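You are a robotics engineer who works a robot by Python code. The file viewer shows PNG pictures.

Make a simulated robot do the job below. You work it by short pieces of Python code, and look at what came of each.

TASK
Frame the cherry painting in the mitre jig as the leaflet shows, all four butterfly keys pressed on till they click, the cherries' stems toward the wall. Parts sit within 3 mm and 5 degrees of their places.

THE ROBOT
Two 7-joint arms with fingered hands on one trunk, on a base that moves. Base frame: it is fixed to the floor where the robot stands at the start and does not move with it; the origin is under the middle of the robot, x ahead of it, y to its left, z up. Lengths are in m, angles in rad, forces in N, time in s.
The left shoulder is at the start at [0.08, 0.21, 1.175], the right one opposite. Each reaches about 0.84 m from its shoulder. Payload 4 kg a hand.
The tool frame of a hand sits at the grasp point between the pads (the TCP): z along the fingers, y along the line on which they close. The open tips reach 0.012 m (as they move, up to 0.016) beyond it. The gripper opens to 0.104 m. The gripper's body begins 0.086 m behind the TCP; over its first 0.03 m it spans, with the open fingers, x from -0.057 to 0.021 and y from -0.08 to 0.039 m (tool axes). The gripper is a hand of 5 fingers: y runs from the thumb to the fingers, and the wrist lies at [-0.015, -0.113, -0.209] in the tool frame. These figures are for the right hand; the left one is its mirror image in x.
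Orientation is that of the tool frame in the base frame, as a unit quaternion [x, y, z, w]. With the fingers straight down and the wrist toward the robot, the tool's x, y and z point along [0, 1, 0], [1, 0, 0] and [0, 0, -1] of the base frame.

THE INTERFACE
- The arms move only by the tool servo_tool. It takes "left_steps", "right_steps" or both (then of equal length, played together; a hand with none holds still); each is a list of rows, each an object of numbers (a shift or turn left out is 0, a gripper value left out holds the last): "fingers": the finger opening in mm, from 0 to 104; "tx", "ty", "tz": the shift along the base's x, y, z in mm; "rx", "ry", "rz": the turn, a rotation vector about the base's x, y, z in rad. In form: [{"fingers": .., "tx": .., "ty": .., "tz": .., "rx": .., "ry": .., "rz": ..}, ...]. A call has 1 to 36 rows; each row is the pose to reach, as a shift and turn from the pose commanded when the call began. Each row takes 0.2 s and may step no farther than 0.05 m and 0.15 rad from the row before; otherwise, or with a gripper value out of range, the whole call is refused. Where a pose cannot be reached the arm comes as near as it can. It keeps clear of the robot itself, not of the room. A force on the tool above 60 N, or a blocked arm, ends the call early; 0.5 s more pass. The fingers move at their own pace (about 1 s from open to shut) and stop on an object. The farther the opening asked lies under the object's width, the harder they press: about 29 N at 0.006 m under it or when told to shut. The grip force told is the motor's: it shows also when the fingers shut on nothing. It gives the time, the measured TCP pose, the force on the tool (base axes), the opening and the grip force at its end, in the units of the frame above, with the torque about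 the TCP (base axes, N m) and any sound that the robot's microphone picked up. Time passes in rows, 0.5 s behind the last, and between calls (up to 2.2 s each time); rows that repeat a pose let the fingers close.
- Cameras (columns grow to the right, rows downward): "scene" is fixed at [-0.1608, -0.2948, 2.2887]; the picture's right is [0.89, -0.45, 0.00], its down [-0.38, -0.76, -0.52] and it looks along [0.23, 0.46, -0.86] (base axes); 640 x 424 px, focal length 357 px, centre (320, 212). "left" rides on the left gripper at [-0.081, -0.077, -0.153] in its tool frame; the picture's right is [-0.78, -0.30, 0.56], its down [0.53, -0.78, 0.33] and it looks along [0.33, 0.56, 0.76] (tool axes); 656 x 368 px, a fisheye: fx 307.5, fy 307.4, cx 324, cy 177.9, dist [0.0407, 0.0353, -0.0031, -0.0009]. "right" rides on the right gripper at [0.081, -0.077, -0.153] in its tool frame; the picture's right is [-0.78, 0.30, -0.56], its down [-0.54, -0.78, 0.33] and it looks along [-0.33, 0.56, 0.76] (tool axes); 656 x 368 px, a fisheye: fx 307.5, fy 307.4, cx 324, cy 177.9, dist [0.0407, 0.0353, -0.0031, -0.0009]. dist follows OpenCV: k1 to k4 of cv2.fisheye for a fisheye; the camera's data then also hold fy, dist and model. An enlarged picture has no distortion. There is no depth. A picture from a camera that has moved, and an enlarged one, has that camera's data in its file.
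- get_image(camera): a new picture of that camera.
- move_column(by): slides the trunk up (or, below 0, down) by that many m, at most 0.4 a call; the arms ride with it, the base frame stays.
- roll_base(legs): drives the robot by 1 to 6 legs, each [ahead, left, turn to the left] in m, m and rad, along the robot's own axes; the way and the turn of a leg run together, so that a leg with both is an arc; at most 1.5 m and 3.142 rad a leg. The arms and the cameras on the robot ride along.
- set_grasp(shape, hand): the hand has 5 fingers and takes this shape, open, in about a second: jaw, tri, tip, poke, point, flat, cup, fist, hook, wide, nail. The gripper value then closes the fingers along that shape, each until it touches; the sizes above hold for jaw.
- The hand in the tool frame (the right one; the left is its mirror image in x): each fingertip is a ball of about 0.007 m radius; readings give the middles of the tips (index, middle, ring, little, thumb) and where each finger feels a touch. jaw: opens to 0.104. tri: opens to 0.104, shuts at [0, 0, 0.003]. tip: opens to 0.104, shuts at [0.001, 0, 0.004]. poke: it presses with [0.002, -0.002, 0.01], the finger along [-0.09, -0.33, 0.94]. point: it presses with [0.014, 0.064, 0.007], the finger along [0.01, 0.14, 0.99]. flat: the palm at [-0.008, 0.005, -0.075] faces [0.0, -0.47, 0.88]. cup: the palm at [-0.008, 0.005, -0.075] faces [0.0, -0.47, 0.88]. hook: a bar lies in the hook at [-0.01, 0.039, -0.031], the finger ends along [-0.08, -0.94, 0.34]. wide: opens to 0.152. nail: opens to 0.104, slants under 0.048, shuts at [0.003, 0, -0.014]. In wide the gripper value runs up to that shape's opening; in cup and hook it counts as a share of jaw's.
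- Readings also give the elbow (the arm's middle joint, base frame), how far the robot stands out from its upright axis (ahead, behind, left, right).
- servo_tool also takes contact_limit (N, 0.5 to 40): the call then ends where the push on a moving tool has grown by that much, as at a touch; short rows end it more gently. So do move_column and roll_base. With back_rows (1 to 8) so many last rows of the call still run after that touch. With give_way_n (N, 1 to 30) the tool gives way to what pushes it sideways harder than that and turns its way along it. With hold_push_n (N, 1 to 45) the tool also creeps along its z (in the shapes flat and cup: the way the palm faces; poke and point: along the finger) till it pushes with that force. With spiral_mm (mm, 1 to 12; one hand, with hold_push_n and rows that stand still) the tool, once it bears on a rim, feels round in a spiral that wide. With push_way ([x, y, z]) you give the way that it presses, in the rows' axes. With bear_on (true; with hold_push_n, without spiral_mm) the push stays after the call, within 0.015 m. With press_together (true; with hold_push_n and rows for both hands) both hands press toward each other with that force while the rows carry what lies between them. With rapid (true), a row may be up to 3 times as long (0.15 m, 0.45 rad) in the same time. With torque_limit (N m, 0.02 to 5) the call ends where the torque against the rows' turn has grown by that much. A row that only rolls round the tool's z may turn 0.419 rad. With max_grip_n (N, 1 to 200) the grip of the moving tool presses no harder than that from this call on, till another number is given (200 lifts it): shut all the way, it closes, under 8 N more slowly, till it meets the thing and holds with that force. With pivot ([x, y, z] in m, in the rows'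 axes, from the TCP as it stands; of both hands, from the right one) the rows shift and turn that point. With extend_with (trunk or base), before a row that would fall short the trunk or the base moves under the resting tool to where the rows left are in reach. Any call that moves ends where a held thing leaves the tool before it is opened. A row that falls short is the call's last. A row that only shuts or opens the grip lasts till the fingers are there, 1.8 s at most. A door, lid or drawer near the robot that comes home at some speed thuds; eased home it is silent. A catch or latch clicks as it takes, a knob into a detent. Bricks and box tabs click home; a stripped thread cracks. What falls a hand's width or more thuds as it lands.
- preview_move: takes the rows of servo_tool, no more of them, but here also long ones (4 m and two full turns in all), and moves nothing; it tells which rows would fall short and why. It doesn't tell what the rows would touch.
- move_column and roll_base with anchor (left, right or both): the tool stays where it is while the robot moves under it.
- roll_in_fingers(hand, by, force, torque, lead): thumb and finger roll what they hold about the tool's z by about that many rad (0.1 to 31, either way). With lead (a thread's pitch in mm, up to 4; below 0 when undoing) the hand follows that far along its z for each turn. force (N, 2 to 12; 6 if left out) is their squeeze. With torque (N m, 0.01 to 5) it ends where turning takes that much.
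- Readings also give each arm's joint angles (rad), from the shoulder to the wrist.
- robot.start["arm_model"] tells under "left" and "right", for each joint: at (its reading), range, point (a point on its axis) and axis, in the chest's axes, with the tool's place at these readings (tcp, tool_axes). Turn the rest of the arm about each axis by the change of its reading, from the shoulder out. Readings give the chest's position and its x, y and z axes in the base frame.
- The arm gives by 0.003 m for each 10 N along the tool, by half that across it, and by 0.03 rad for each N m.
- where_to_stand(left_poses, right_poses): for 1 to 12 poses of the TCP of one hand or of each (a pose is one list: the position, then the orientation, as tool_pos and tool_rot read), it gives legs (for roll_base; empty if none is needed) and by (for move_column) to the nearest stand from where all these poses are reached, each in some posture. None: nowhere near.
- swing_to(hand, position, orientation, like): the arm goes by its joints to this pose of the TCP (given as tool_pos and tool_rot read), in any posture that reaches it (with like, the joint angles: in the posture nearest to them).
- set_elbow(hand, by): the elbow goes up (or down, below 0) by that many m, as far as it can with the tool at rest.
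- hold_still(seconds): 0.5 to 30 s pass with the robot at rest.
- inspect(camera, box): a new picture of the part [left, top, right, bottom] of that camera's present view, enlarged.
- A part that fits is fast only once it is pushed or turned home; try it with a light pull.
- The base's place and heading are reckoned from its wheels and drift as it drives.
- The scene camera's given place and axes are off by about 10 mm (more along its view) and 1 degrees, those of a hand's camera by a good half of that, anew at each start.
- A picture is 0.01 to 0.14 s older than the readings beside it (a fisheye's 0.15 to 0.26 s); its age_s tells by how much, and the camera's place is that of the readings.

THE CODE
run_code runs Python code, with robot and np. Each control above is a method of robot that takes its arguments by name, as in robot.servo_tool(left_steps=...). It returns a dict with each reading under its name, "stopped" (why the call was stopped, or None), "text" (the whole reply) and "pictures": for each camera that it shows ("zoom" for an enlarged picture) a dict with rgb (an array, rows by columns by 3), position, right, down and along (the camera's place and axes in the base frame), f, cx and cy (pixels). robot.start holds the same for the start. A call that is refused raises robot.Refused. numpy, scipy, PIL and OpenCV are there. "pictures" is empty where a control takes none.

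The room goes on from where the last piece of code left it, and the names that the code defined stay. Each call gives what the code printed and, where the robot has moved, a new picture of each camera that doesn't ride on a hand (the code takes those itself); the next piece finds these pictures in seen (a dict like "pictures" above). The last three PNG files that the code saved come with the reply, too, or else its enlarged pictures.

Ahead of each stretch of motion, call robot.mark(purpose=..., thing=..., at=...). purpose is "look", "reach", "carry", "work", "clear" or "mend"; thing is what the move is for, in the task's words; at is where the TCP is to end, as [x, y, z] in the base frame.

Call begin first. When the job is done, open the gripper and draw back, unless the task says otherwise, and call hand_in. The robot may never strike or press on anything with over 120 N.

Request:
begin()

```text
The code runs in /workdir/runs/start0.
time_s: 0.0
left_tool_pos: [0.5583, 0.2619, 1.0935]
left_tool_rot: [0.707, 0.707, -0.002, 0.0]
left_ft_force: [0.2, -0.7, 1.1]
left_moment: [0.0, -0.01, -0.01]
left_grip_width: 0.1037
left_finger_force: 0.2
left_shape: jaw
left_fingertips: [[-0.0067, 0.0577, 0.0033], [0.0112, 0.0591, 0.0036], [0.0278, 0.06, -0.0006], [0.0432, 0.0564, -0.0187], [-0.0004, -0.0594, 0.002]]
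left_joint angles: [0.398, 1.138, -0.288, 1.6, 0.414, -2.016, 0.129]
left_elbow: [0.3197, 0.319, 1.0339]
right_tool_pos: [0.4539, -0.0937, 1.0722]
right_tool_rot: [0.707, 0.707, -0.002, 0.0]
right_ft_force: [0.7, 0.8, -0.1]
right_moment: [0.02, -0.03, -0.01]
right_grip_width: 0.1034
right_finger_force: 0.1
right_shape: jaw
right_fingertips: [[0.0048, 0.0582, 0.0024], [-0.0111, 0.0594, 0.003], [-0.0282, 0.0595, -0.0005], [-0.0431, 0.0575, -0.0183], [0.0001, -0.0596, 0.0024]]
right_joint angles: [-0.916, 1.105, 0.616, 1.979, -0.899, -2.014, -0.382]
right_elbow: [0.2311, 0.0019, 1.0255]
trunk travel left (down, up): [-0.55, 0.29]
robot x, y, heading: [0.0031, 0.0039, -0.001]
stands out: [0.634, 0.27, 0.38, 0.299]
chest position: [0.0033, 0.0011, 1.174]
chest axes: [[1.0, 0.0, -0.0028], [0.0, 1.0, -0.001], [0.0028, 0.001, 1.0]]
at 0 s; pictures: scene
```

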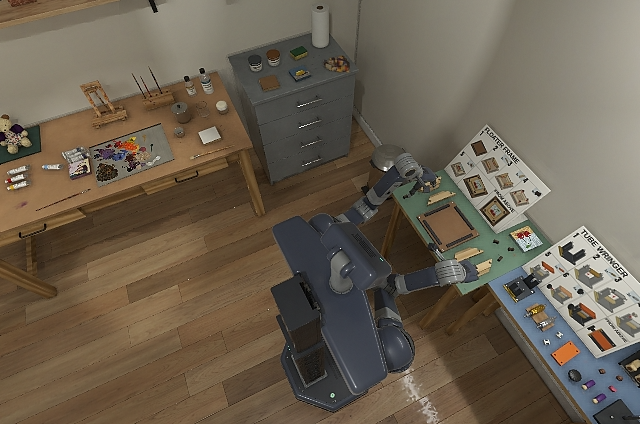

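```python
from PIL import Image
print(robot.start.keys())
print(robot.start['arm_model'])
r=robot.inspect(camera='scene',box=[435,120,555,235]); Image.fromarray(r['pictures']['zoom']['rgb']).save('a.png'); print(r['pictures']['zoom']['rgb'].shape)
r=robot.inspect(camera='scene',box=[390,160,550,300]); Image.fromarray(r['pictures']['zoom']['rgb']).save('b.png'); print({k:v for k,v in r['pictures']['zoom'].items() if k!='rgb'})
```

```text
dict_keys(['stopped', 'text', 'time_s', 'left_tool_pos', 'left_tool_rot', 'left_ft_force', 'left_moment', 'left_grip_width', 'left_finger_force', 'left_shape', 'left_fingertips', 'left_joint angles', 'left_elbow', 'right_tool_pos', 'right_tool_rot', 'right_ft_force', 'right_moment', 'right_grip_width', 'right_finger_force', 'right_shape', 'right_fingertips', 'right_joint angles', 'right_elbow', 'trunk travel left (down, up)', 'robot x, y, heading', 'stands out', 'chest position', 'chest axes', 'pictures', 'arm_model'])
{'left': {'at': [0.39863, 1.13778, -0.28728, 1.60134, 0.41434, -2.01516, 0.12828], 'range': [[-1.8675, 1.8675], [-1.15192, 2.16421], [-2.56563, 2.56563], [0.03491, 2.56563], [-2.86234, 2.86234], [-2.00713, 2.00713], [-3.00197, 3.00197]], 'point': [[0.0766, 0.2087, 0.0705], [0.0768, 0.2088, 0.0005], [0.1521, 0.2406, -0.037], [0.3185, 0.3168, -0.142], [0.3449, 0.2986, -0.0493], [0.4373, 0.2748, 0.131], [0.4796, 0.2749, 0.0753]], 'axis': [[-0.0028, -0.001, 1.0], [0.3882, -0.9216, 0.0001], [-0.8377, -0.3528, 0.417], [0.2634, -0.9297, -0.2574], [-0.4527, 0.1164, -0.884], [-0.1018, -0.9917, -0.0785], [-0.6053, -0.0008, 0.796]], 'slides': [False, False, False, False, False, False, False], 'tcp': [0.5516, 0.2601, -0.0777], 'tool_axes': [[-0.0001, 1.0, 0.001], [1.0, 0.0001, 0.0043], [0.0043, 0.001, -1.0]]}, 'right': {'at': [-0.91665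, 1.1041, 0.61628, 1.97973, -0.89815, -2.01428, -0.38223], 'range': [[-1.8675, 1.8675], [-1.15192, 2.16421], [-2.56563, 2.56563], [0.03491, 2.56563], [-2.86234, 2.86234], [-2.00713, 2.00713], [-3.00197, 3.00197]], 'point': [[0.0766, -0.2113, 0.0701], [0.0768, -0.2112, 0.0001], [0.1258, -0.1474, -0.0402], [0.2266, 0.0028, -0.1488], [0.2503, -0.0422, -0.065], [0.3334, -0.1112, 0.1081], [0.3758, -0.1111, 0.0523]], 'axis': [[0.0028, 0.001, -1.0], [0.7935, -0.6085, 0.0016], [0.5447, 0.7091, -0.4478], [0.4907, -0.7025, -0.5156], [0.4075, -0.338, 0.8484], [-0.2967, -0.9276, -0.227], [0.6053, 0.0012, -0.796]], 'slides': [False, False, False, False, False, False, False], 'tcp': [0.4478, -0.0959, -0.1006], 'tool_axes': [[-0.0002, 1.0, 0.0014], [1.0, 0.0002, 0.0043], [0.0043, 0.0014, -1.0]]}}
(424, 640, 3)
{'position': array([-0.1608, -0.2948,  2.2887]), 'right': array([ 0.8936, -0.4488,  0.    ]), 'down': array([-0.3838, -0.7643, -0.5181]), 'along': array([ 0.2325,  0.463 , -0.8553]), 'f': 1081.5, 'cx': -134.3, 'cy': 157.5, 'age_s': 0.053}
at 0 s; pictures: a.png, b.png
```

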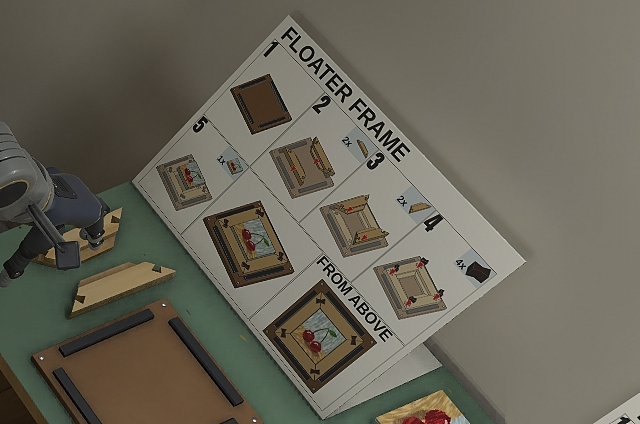

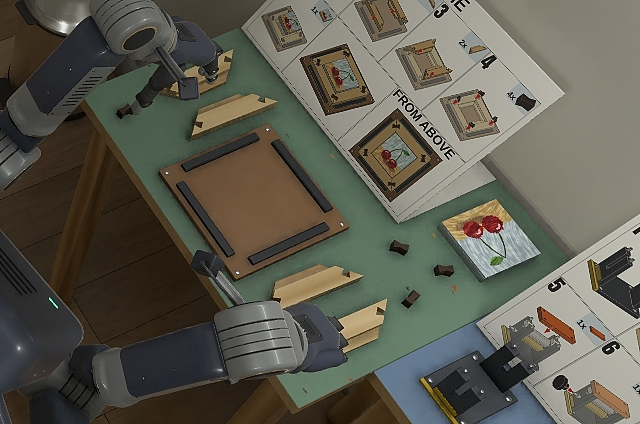

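```python
for c in ['left','right']:
    r=robot.get_image(camera=c); p=r['pictures'][c]; Image.fromarray(p['rgb']).resize((1312,736),Image.LANCZOS).save(c+'.png'); print({k:v for k,v in p.items() if k!='rgb'})
```

```text
{'position': array([0.4812, 0.1808, 1.2466]), 'right': array([-0.2963, -0.7768, -0.5557]), 'down': array([-0.7776,  0.534 , -0.3319]), 'along': array([ 0.5546,  0.3338, -0.7622]), 'f': 307.5, 'cx': 324.0, 'cy': 177.9, 'fy': 307.4, 'dist': array([ 0.0407,  0.0353, -0.0031, -0.0009]), 'model': 'fisheye', 'age_s': 0.216}
{'position': array([ 0.3762, -0.0126,  1.2251]), 'right': array([ 0.2978, -0.7749,  0.5574]), 'down': array([-0.7767, -0.5363, -0.3303]), 'along': array([ 0.5549, -0.3345, -0.7616]), 'f': 307.5, 'cx': 324.0, 'cy': 177.9, 'fy': 307.4, 'dist': array([ 0.0407,  0.0353, -0.0031, -0.0009]), 'model': 'fisheye', 'age_s': 0.255}
at 0 s; pictures: left.png, right.png
```

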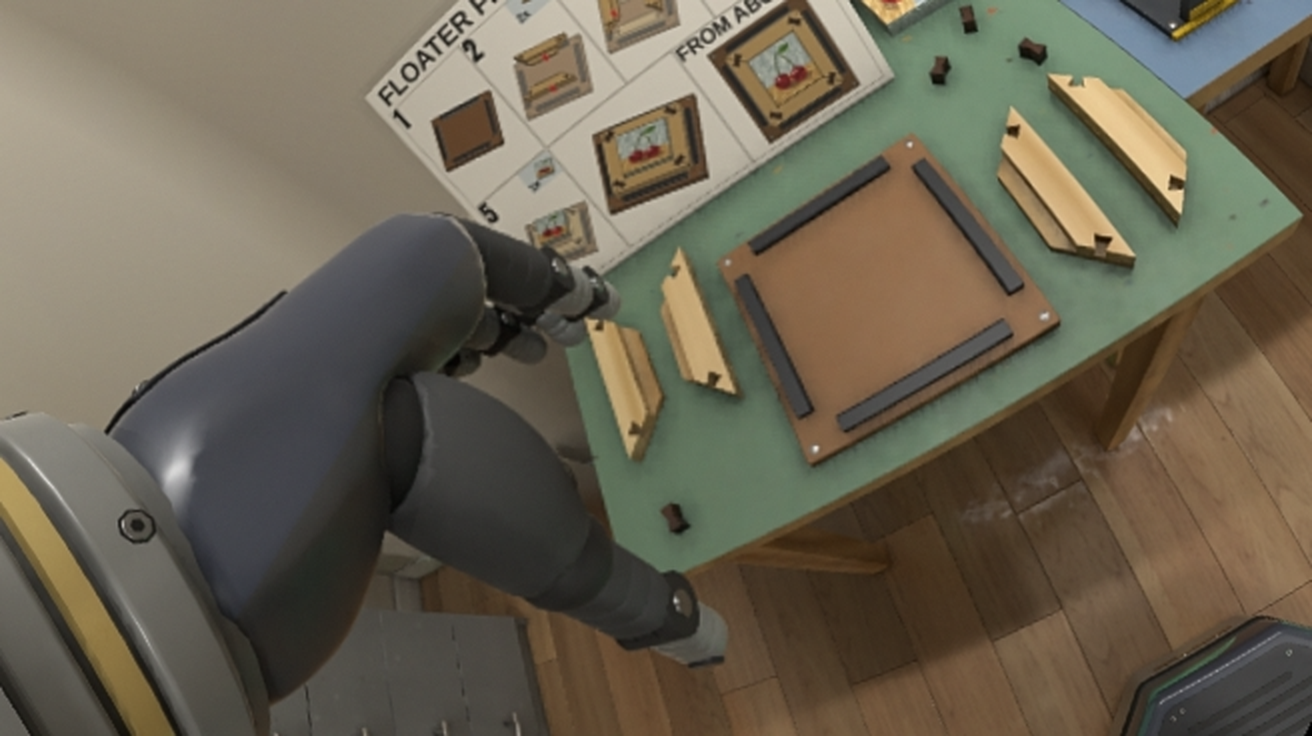

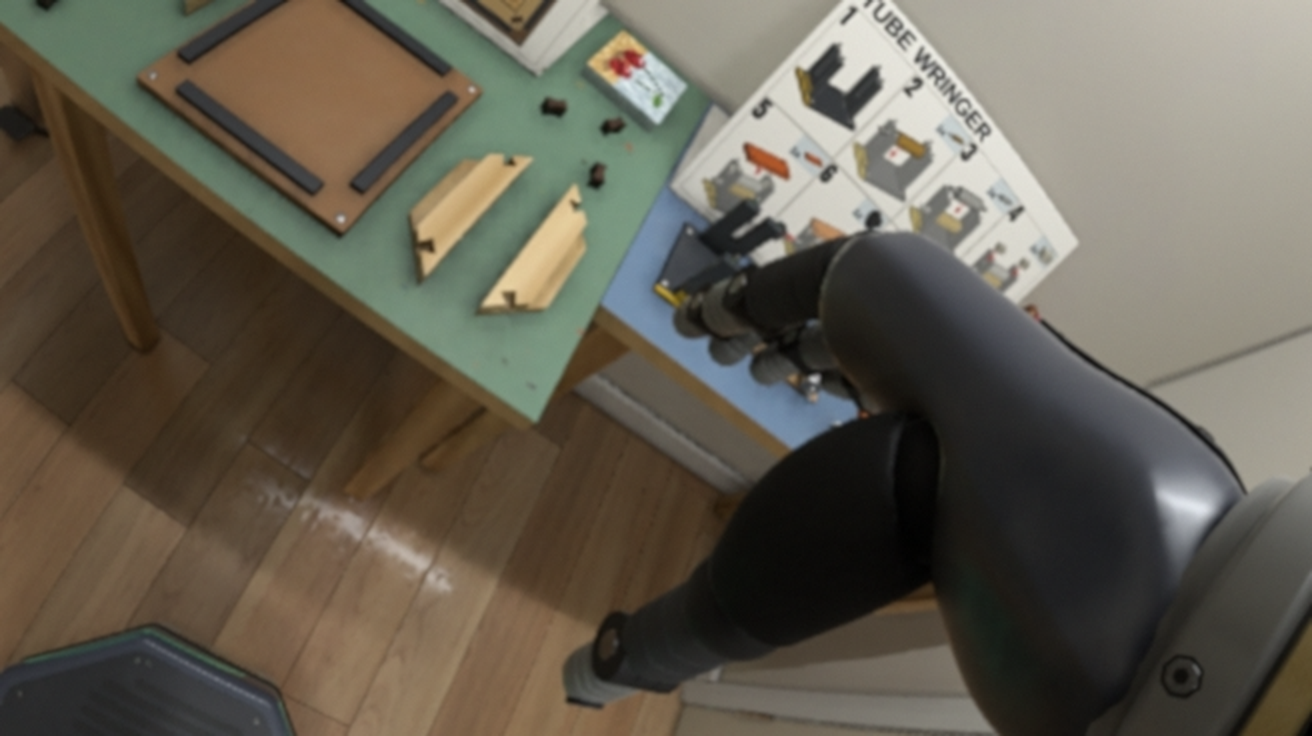

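```python
import cv2
def zoom(cam,box,name=None,scale=2):
    r=robot.inspect(camera=cam,box=box); p=r['pictures']['zoom']
    if name:
        im=Image.fromarray(p['rgb']); im.resize((int(im.width*scale),int(im.height*scale)),Image.LANCZOS).save(name)
    return p
p1=zoom('scene',[470,130,540,176],'a.png')
p2=zoom('scene',[480,158,550,204],'b.png')
p3=zoom('scene',[445,155,530,230],'c.png')
```

```text
at 0 s; pictures: a.png, b.png, c.png
```

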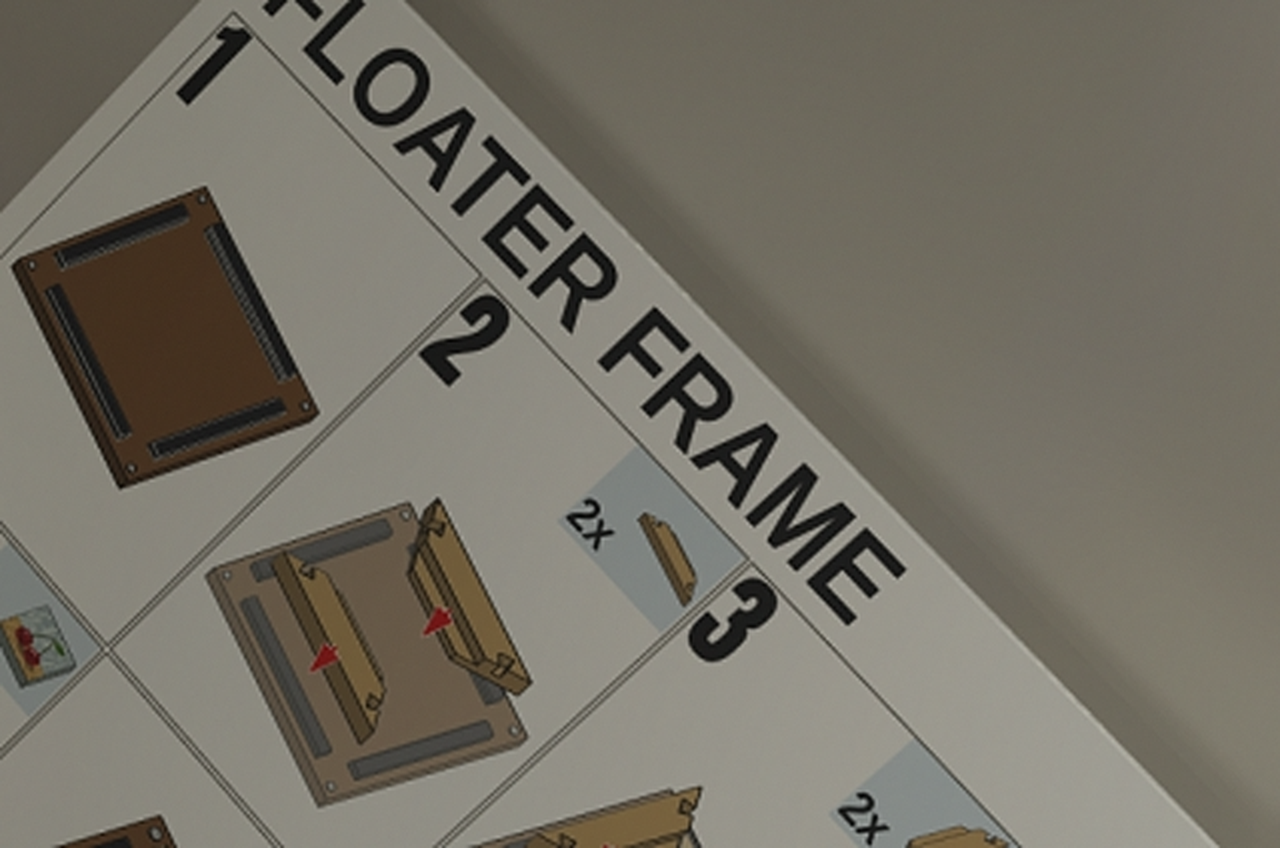

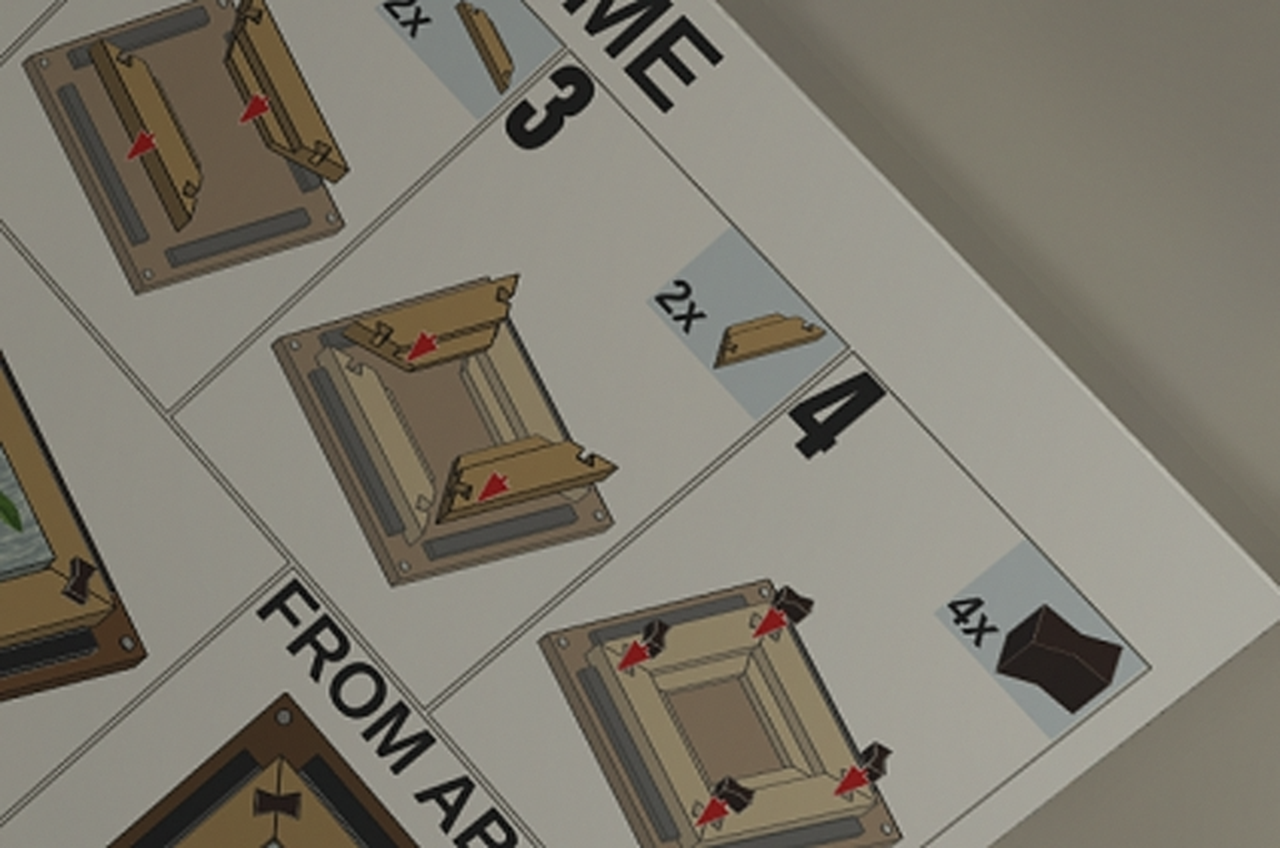

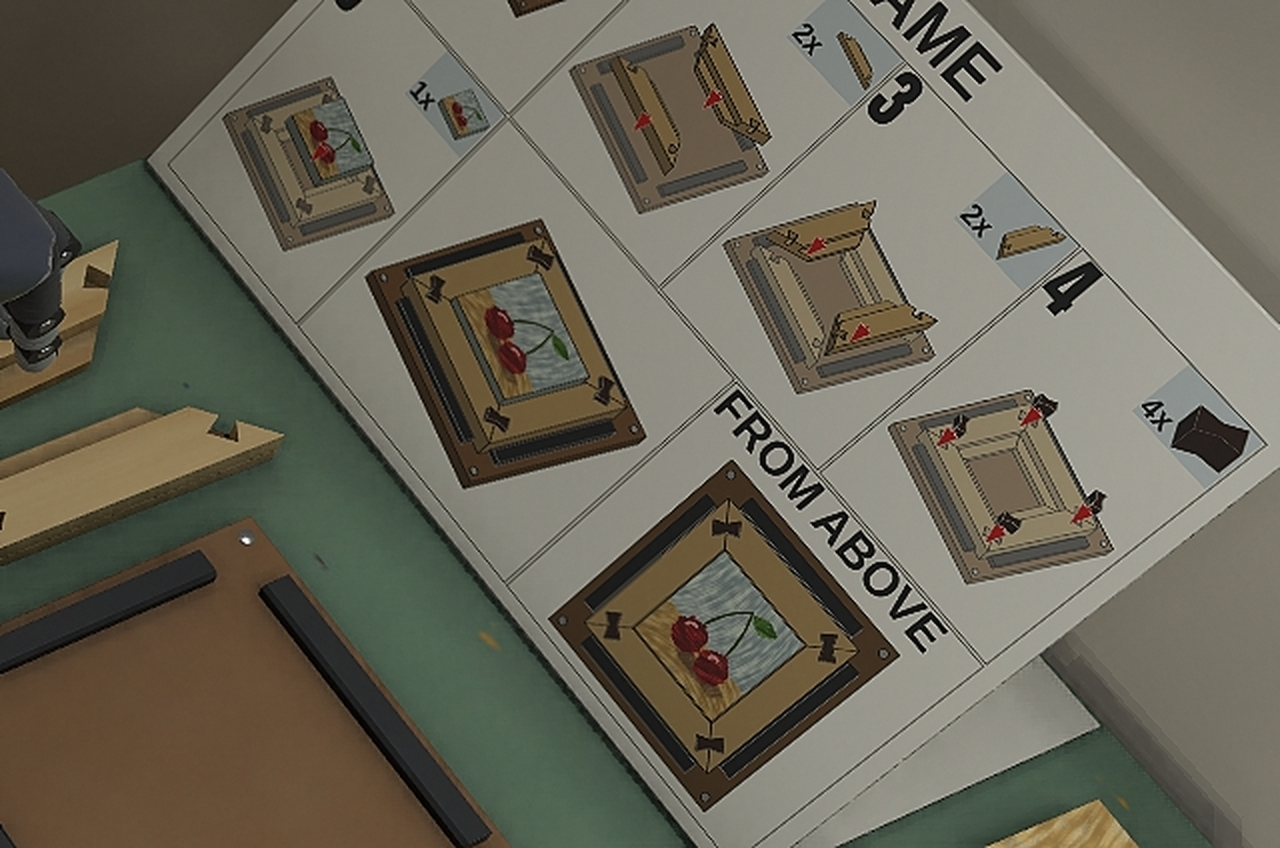

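```python
pa=zoom('left',[270,110,400,240],'a.png')
pb=zoom('left',[480,20,620,150],'b.png')
pc=zoom('right',[190,60,310,170],'c.png')
for p in (pa,pb,pc): print({k:v for k,v in p.items() if k!='rgb'}, p['rgb'].shape)
```

```text
{'position': array([0.4812, 0.1808, 1.2466]), 'right': array([-0.2963, -0.7768, -0.5557]), 'down': array([-0.7776,  0.534 , -0.3319]), 'along': array([ 0.5546,  0.3338, -0.7622]), 'f': 1502.9, 'cx': 271.1, 'cy': 342.9, 'age_s': 0.216} (656, 656, 3)
{'position': array([0.4812, 0.1808, 1.2466]), 'right': array([-0.2963, -0.7768, -0.5557]), 'down': array([-0.7776,  0.534 , -0.3319]), 'along': array([ 0.5546,  0.3338, -0.7622]), 'f': 753.0, 'cx': -413.6, 'cy': 650.1, 'age_s': 0.216} (656, 656, 3)
{'position': array([ 0.3762, -0.0126,  1.2251]), 'right': array([ 0.2978, -0.7749,  0.5574]), 'down': array([-0.7767, -0.5363, -0.3303]), 'along': array([ 0.5549, -0.3345, -0.7616]), 'f': 1502.9, 'cx': 724.3, 'cy': 666.2, 'age_s': 0.255} (656, 656, 3)
at 0 s; pictures: a.png, b.png, c.png
```

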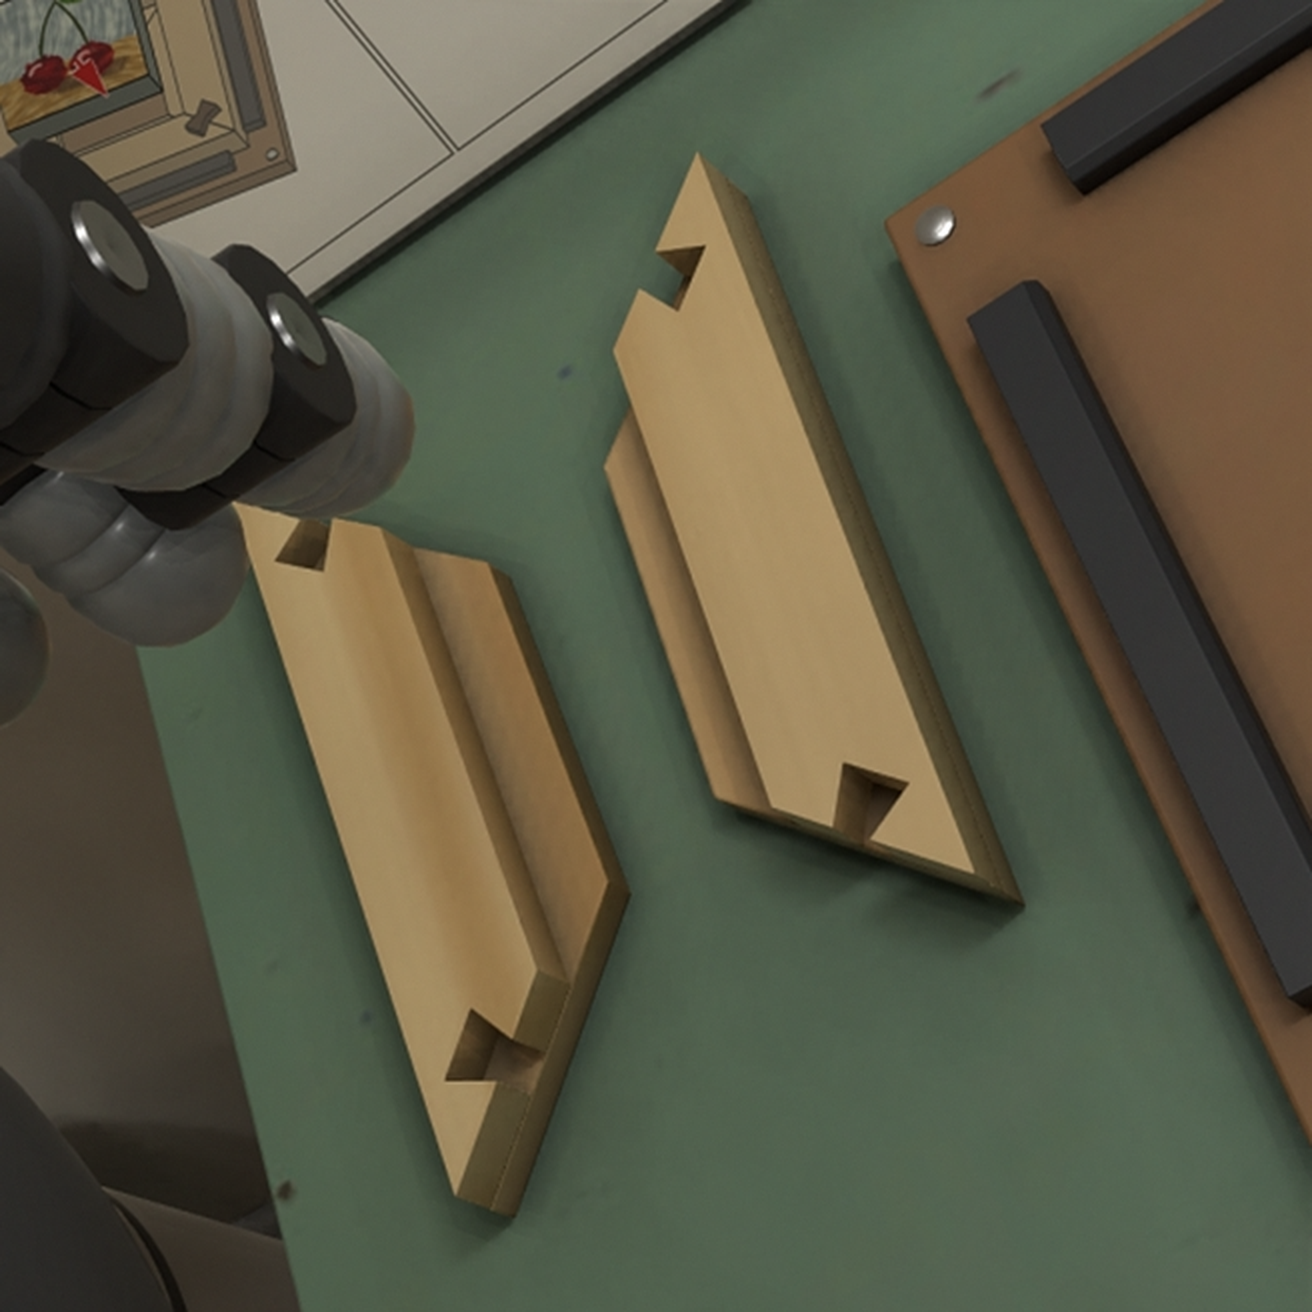

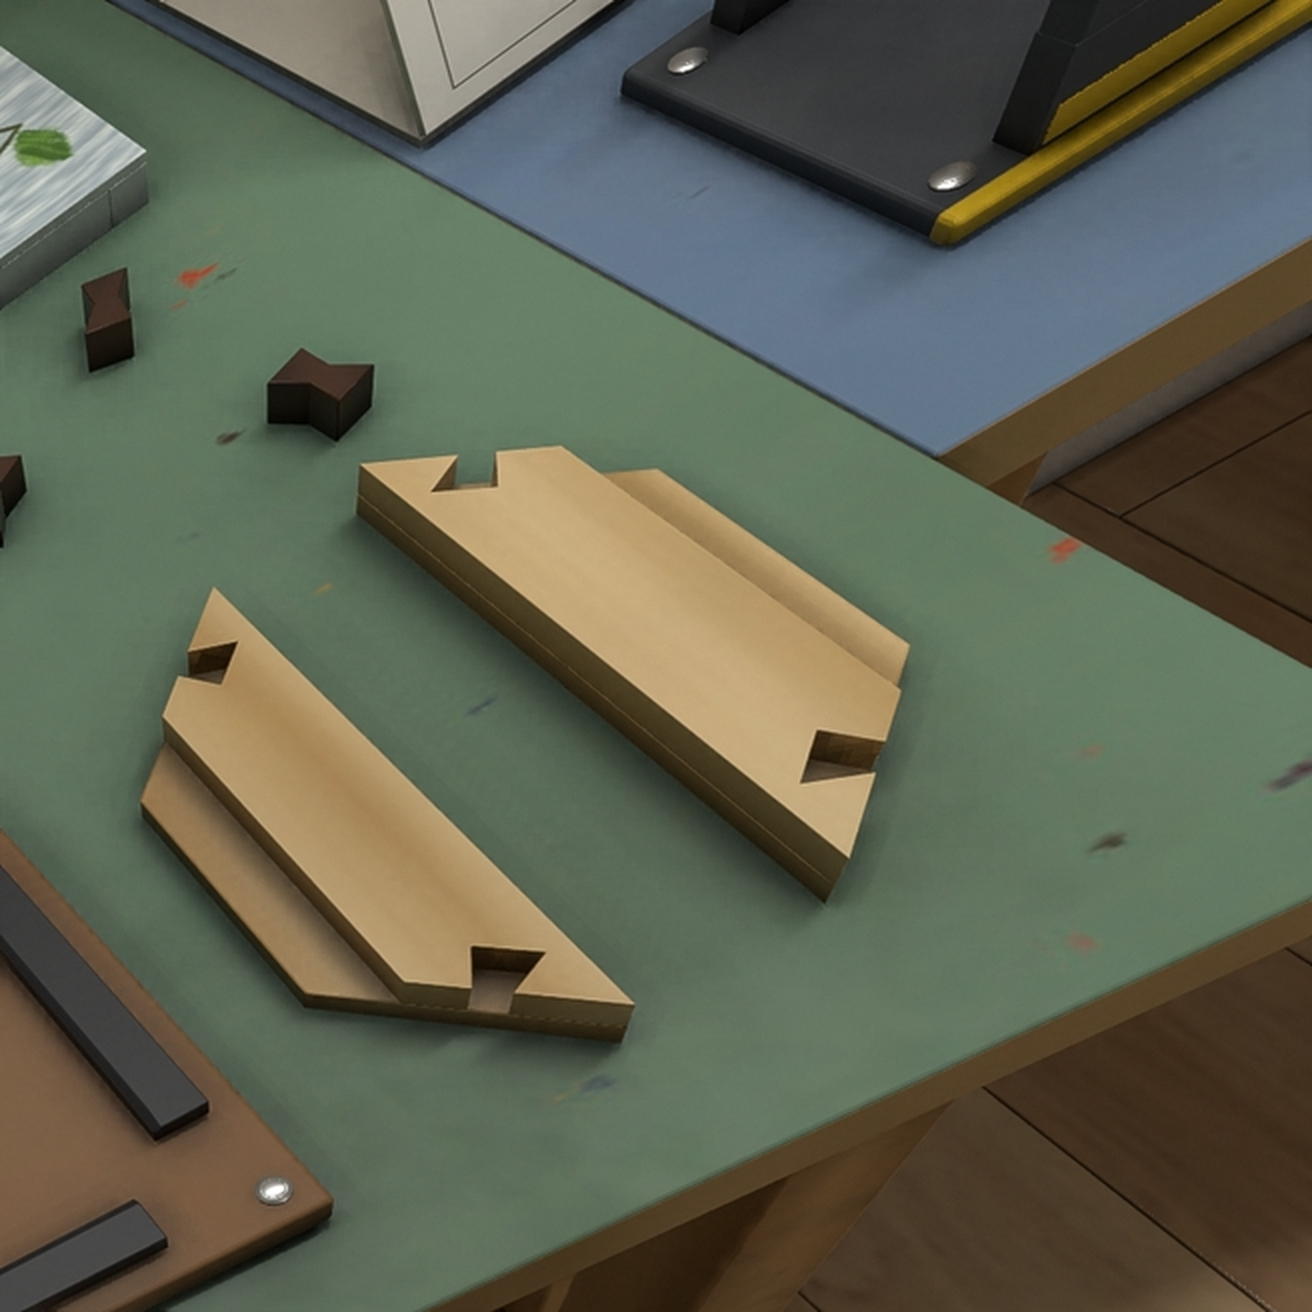

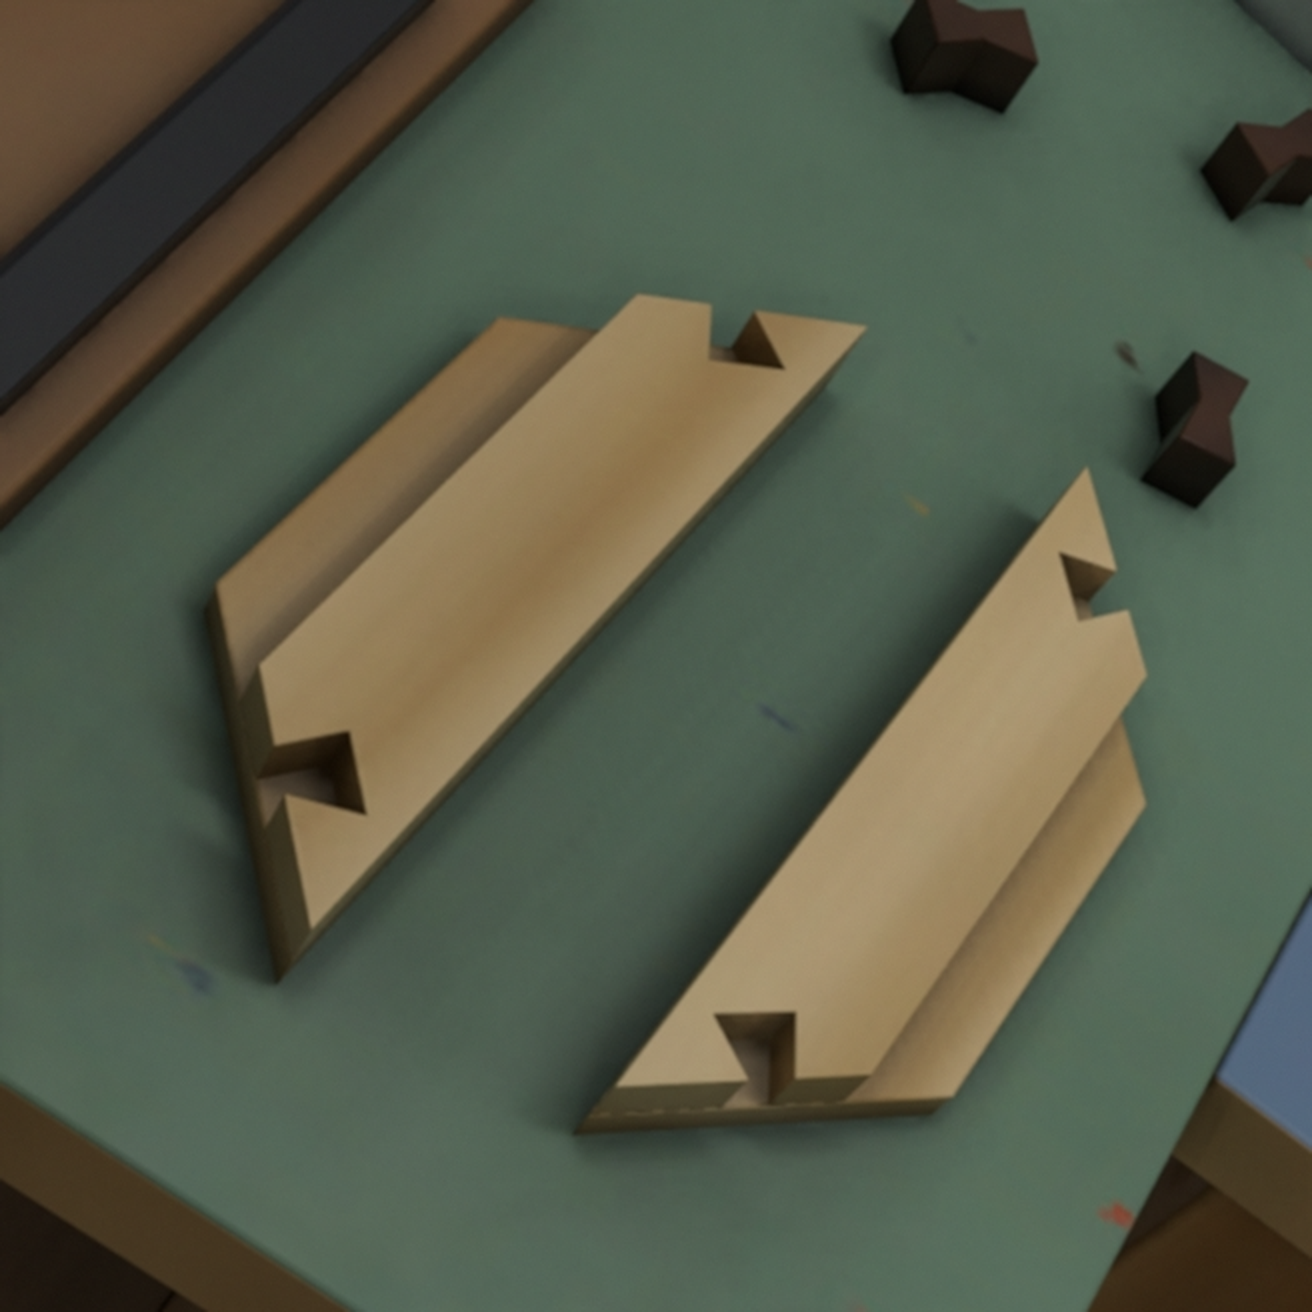

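```python
ja=zoom('left',[350,55,540,245],'a.png')
jb=zoom('right',[60,0,250,125],'b.png')
jc=zoom('scene',[410,195,490,258],'c.png')
for p in (ja,jb,jc): print({k:v for k,v in p.items() if k!='rgb'}, p['rgb'].shape)
```

```text
{'position': array([0.4812, 0.1808, 1.2466]), 'right': array([-0.2963, -0.7768, -0.5557]), 'down': array([-0.7776,  0.534 , -0.3319]), 'along': array([ 0.5546,  0.3338, -0.7622]), 'f': 847.7, 'cx': -72.1, 'cy': 426.0, 'age_s': 0.216} (656, 656, 3)
{'position': array([ 0.3762, -0.0126,  1.2251]), 'right': array([ 0.2978, -0.7749,  0.5574]), 'down': array([-0.7767, -0.5363, -0.3303]), 'along': array([ 0.5549, -0.3345, -0.7616]), 'f': 679.8, 'cx': 823.8, 'cy': 665.5, 'age_s': 0.255} (656, 656, 3)
{'position': array([-0.1608, -0.2948,  2.2887]), 'right': array([ 0.8936, -0.4488,  0.    ]), 'down': array([-0.3838, -0.7643, -0.5181]), 'along': array([ 0.2325,  0.463 , -0.8553]), 'f': 2403.3, 'cx': -554.9, 'cy': 114.4, 'age_s': 0.053} (424, 640, 3)
at 0 s; pictures: a.png, b.png, c.png
```

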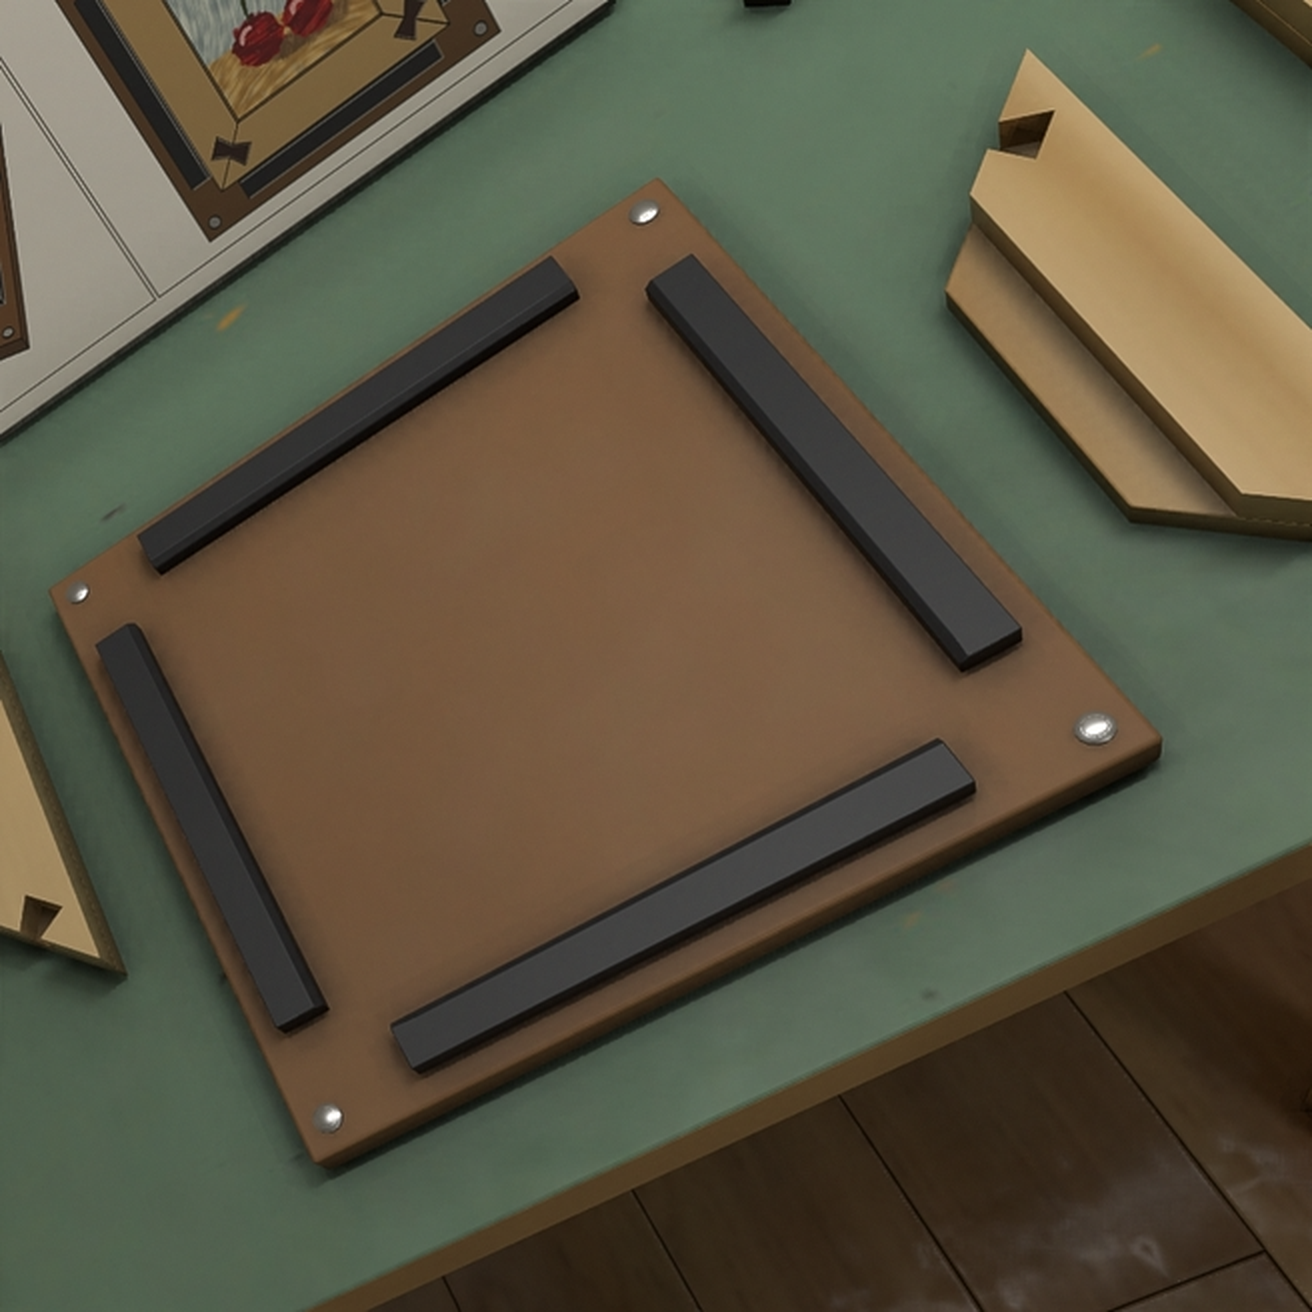

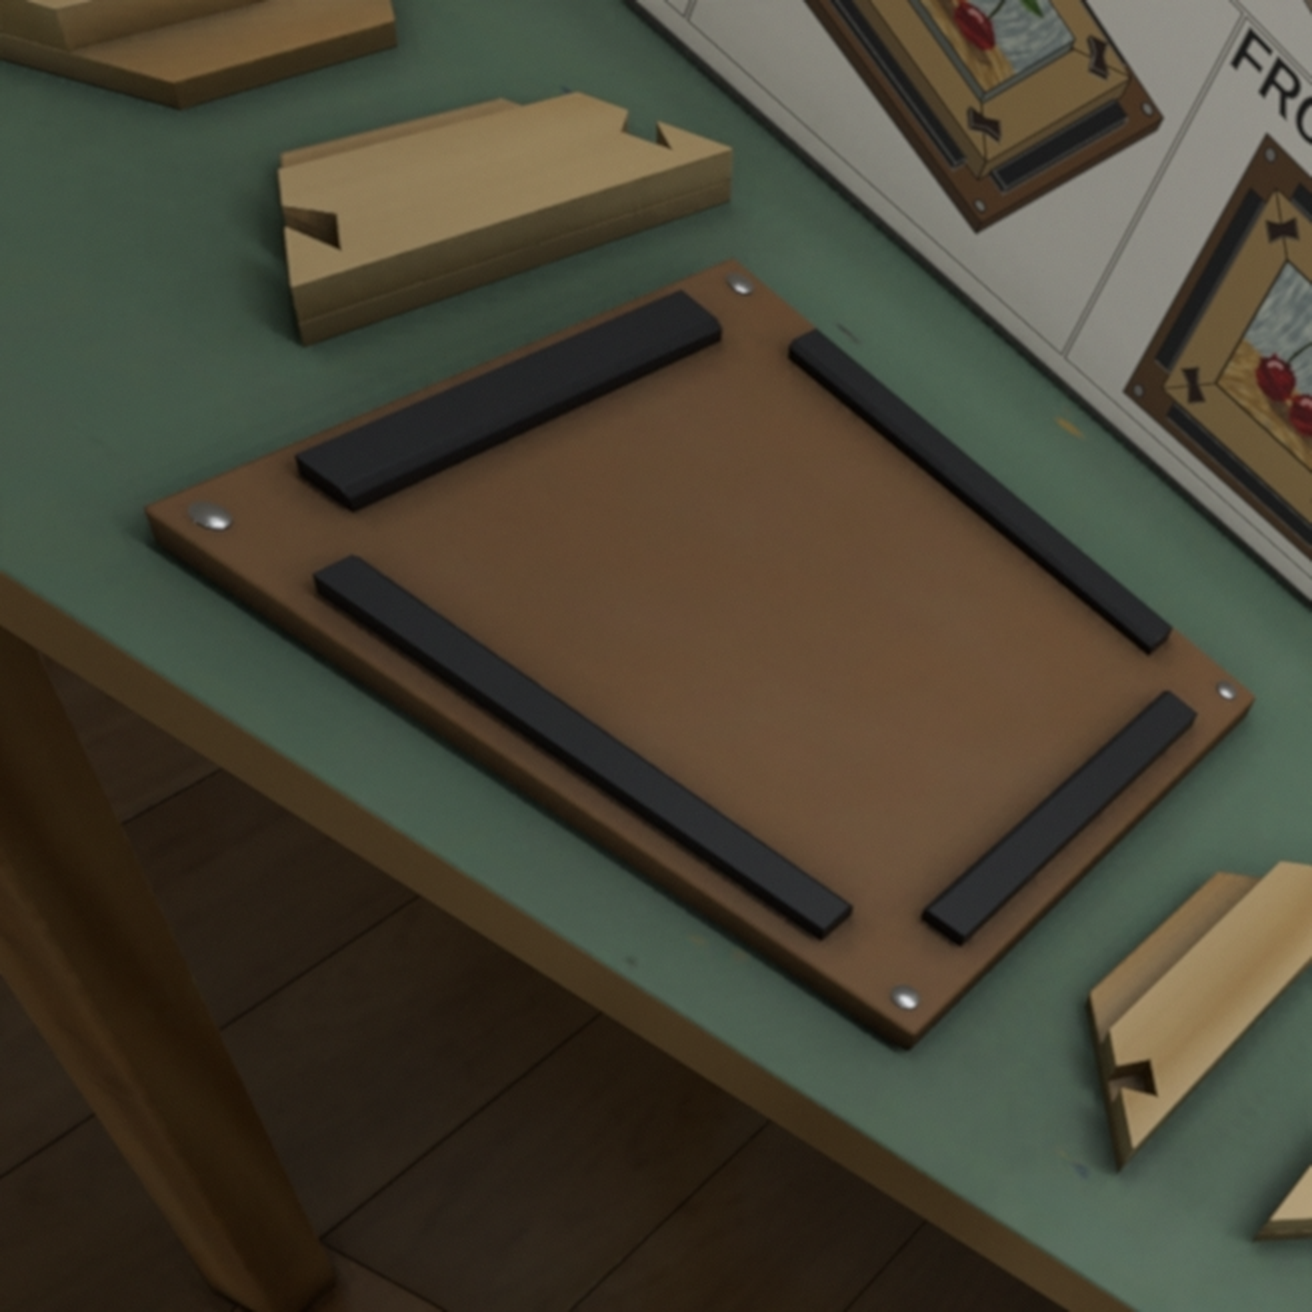

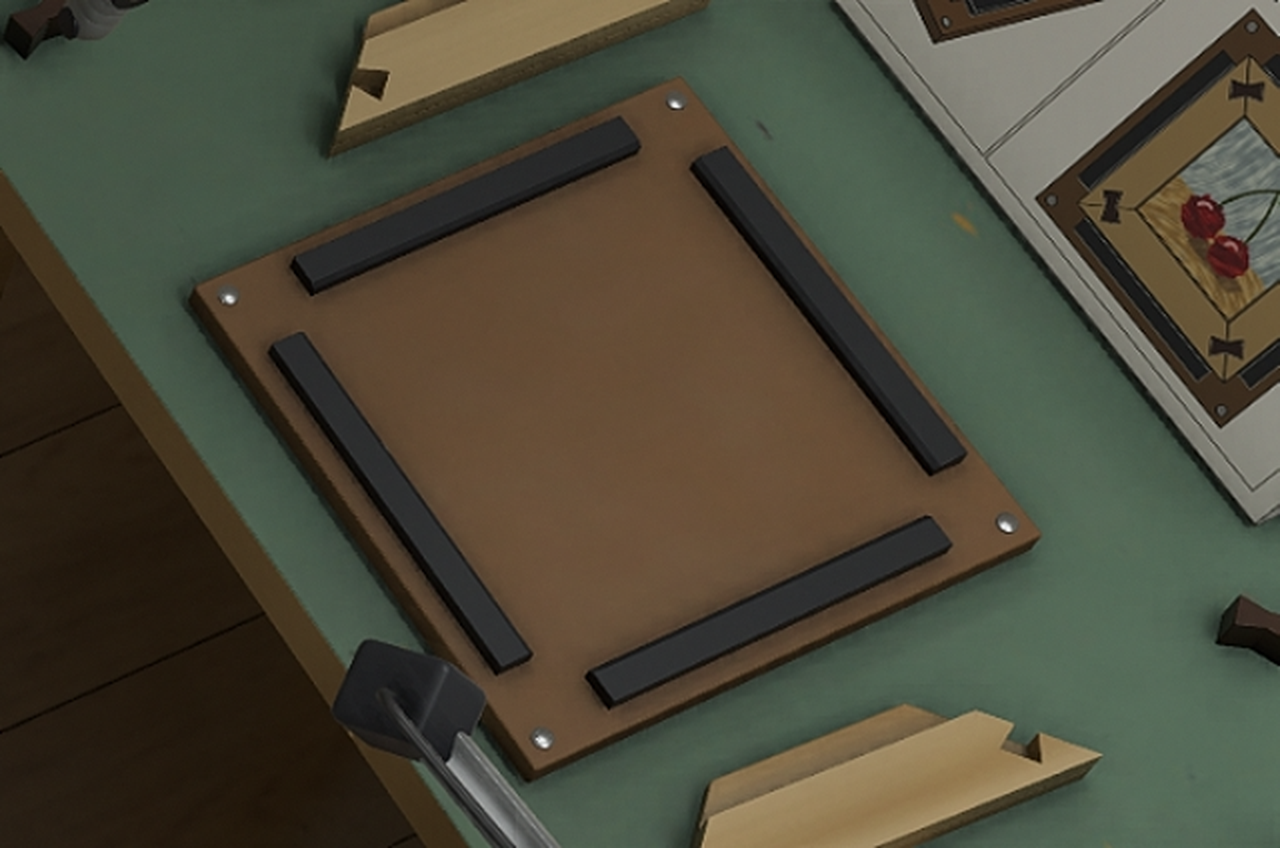

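```python
ka=zoom('scene',[478,215,558,285],'a.png')
kb=zoom('right',[262,5,357,100],'b.png')
kc=zoom('left',[425,0,535,60],'c.png')
for p in (ka,kb,kc): print({k:v for k,v in p.items() if k!='rgb'}, p['rgb'].shape)
```

```text
{'position': array([-0.1608, -0.2948,  2.2887]), 'right': array([ 0.8936, -0.4488,  0.    ]), 'down': array([-0.3838, -0.7643, -0.5181]), 'along': array([ 0.2325,  0.463 , -0.8553]), 'f': 2163.0, 'cx': -879.3, 'cy': -18.2, 'age_s': 0.053} (424, 640, 3)
{'position': array([ 0.3762, -0.0126,  1.2251]), 'right': array([ 0.2978, -0.7749,  0.5574]), 'down': array([-0.7767, -0.5363, -0.3303]), 'along': array([ 0.5549, -0.3345, -0.7616]), 'f': 1784.1, 'cx': 422.3, 'cy': 1116.5, 'age_s': 0.255} (656, 656, 3)
{'position': array([0.4812, 0.1808, 1.2466]), 'right': array([-0.2963, -0.7768, -0.5557]), 'down': array([-0.7776,  0.534 , -0.3319]), 'along': array([ 0.5546,  0.3338, -0.7622]), 'f': 1242.2, 'cx': -440.3, 'cy': 1047.1, 'age_s': 0.216} (656, 656, 3)
at 0 s; pictures: a.png, b.png, c.png
```

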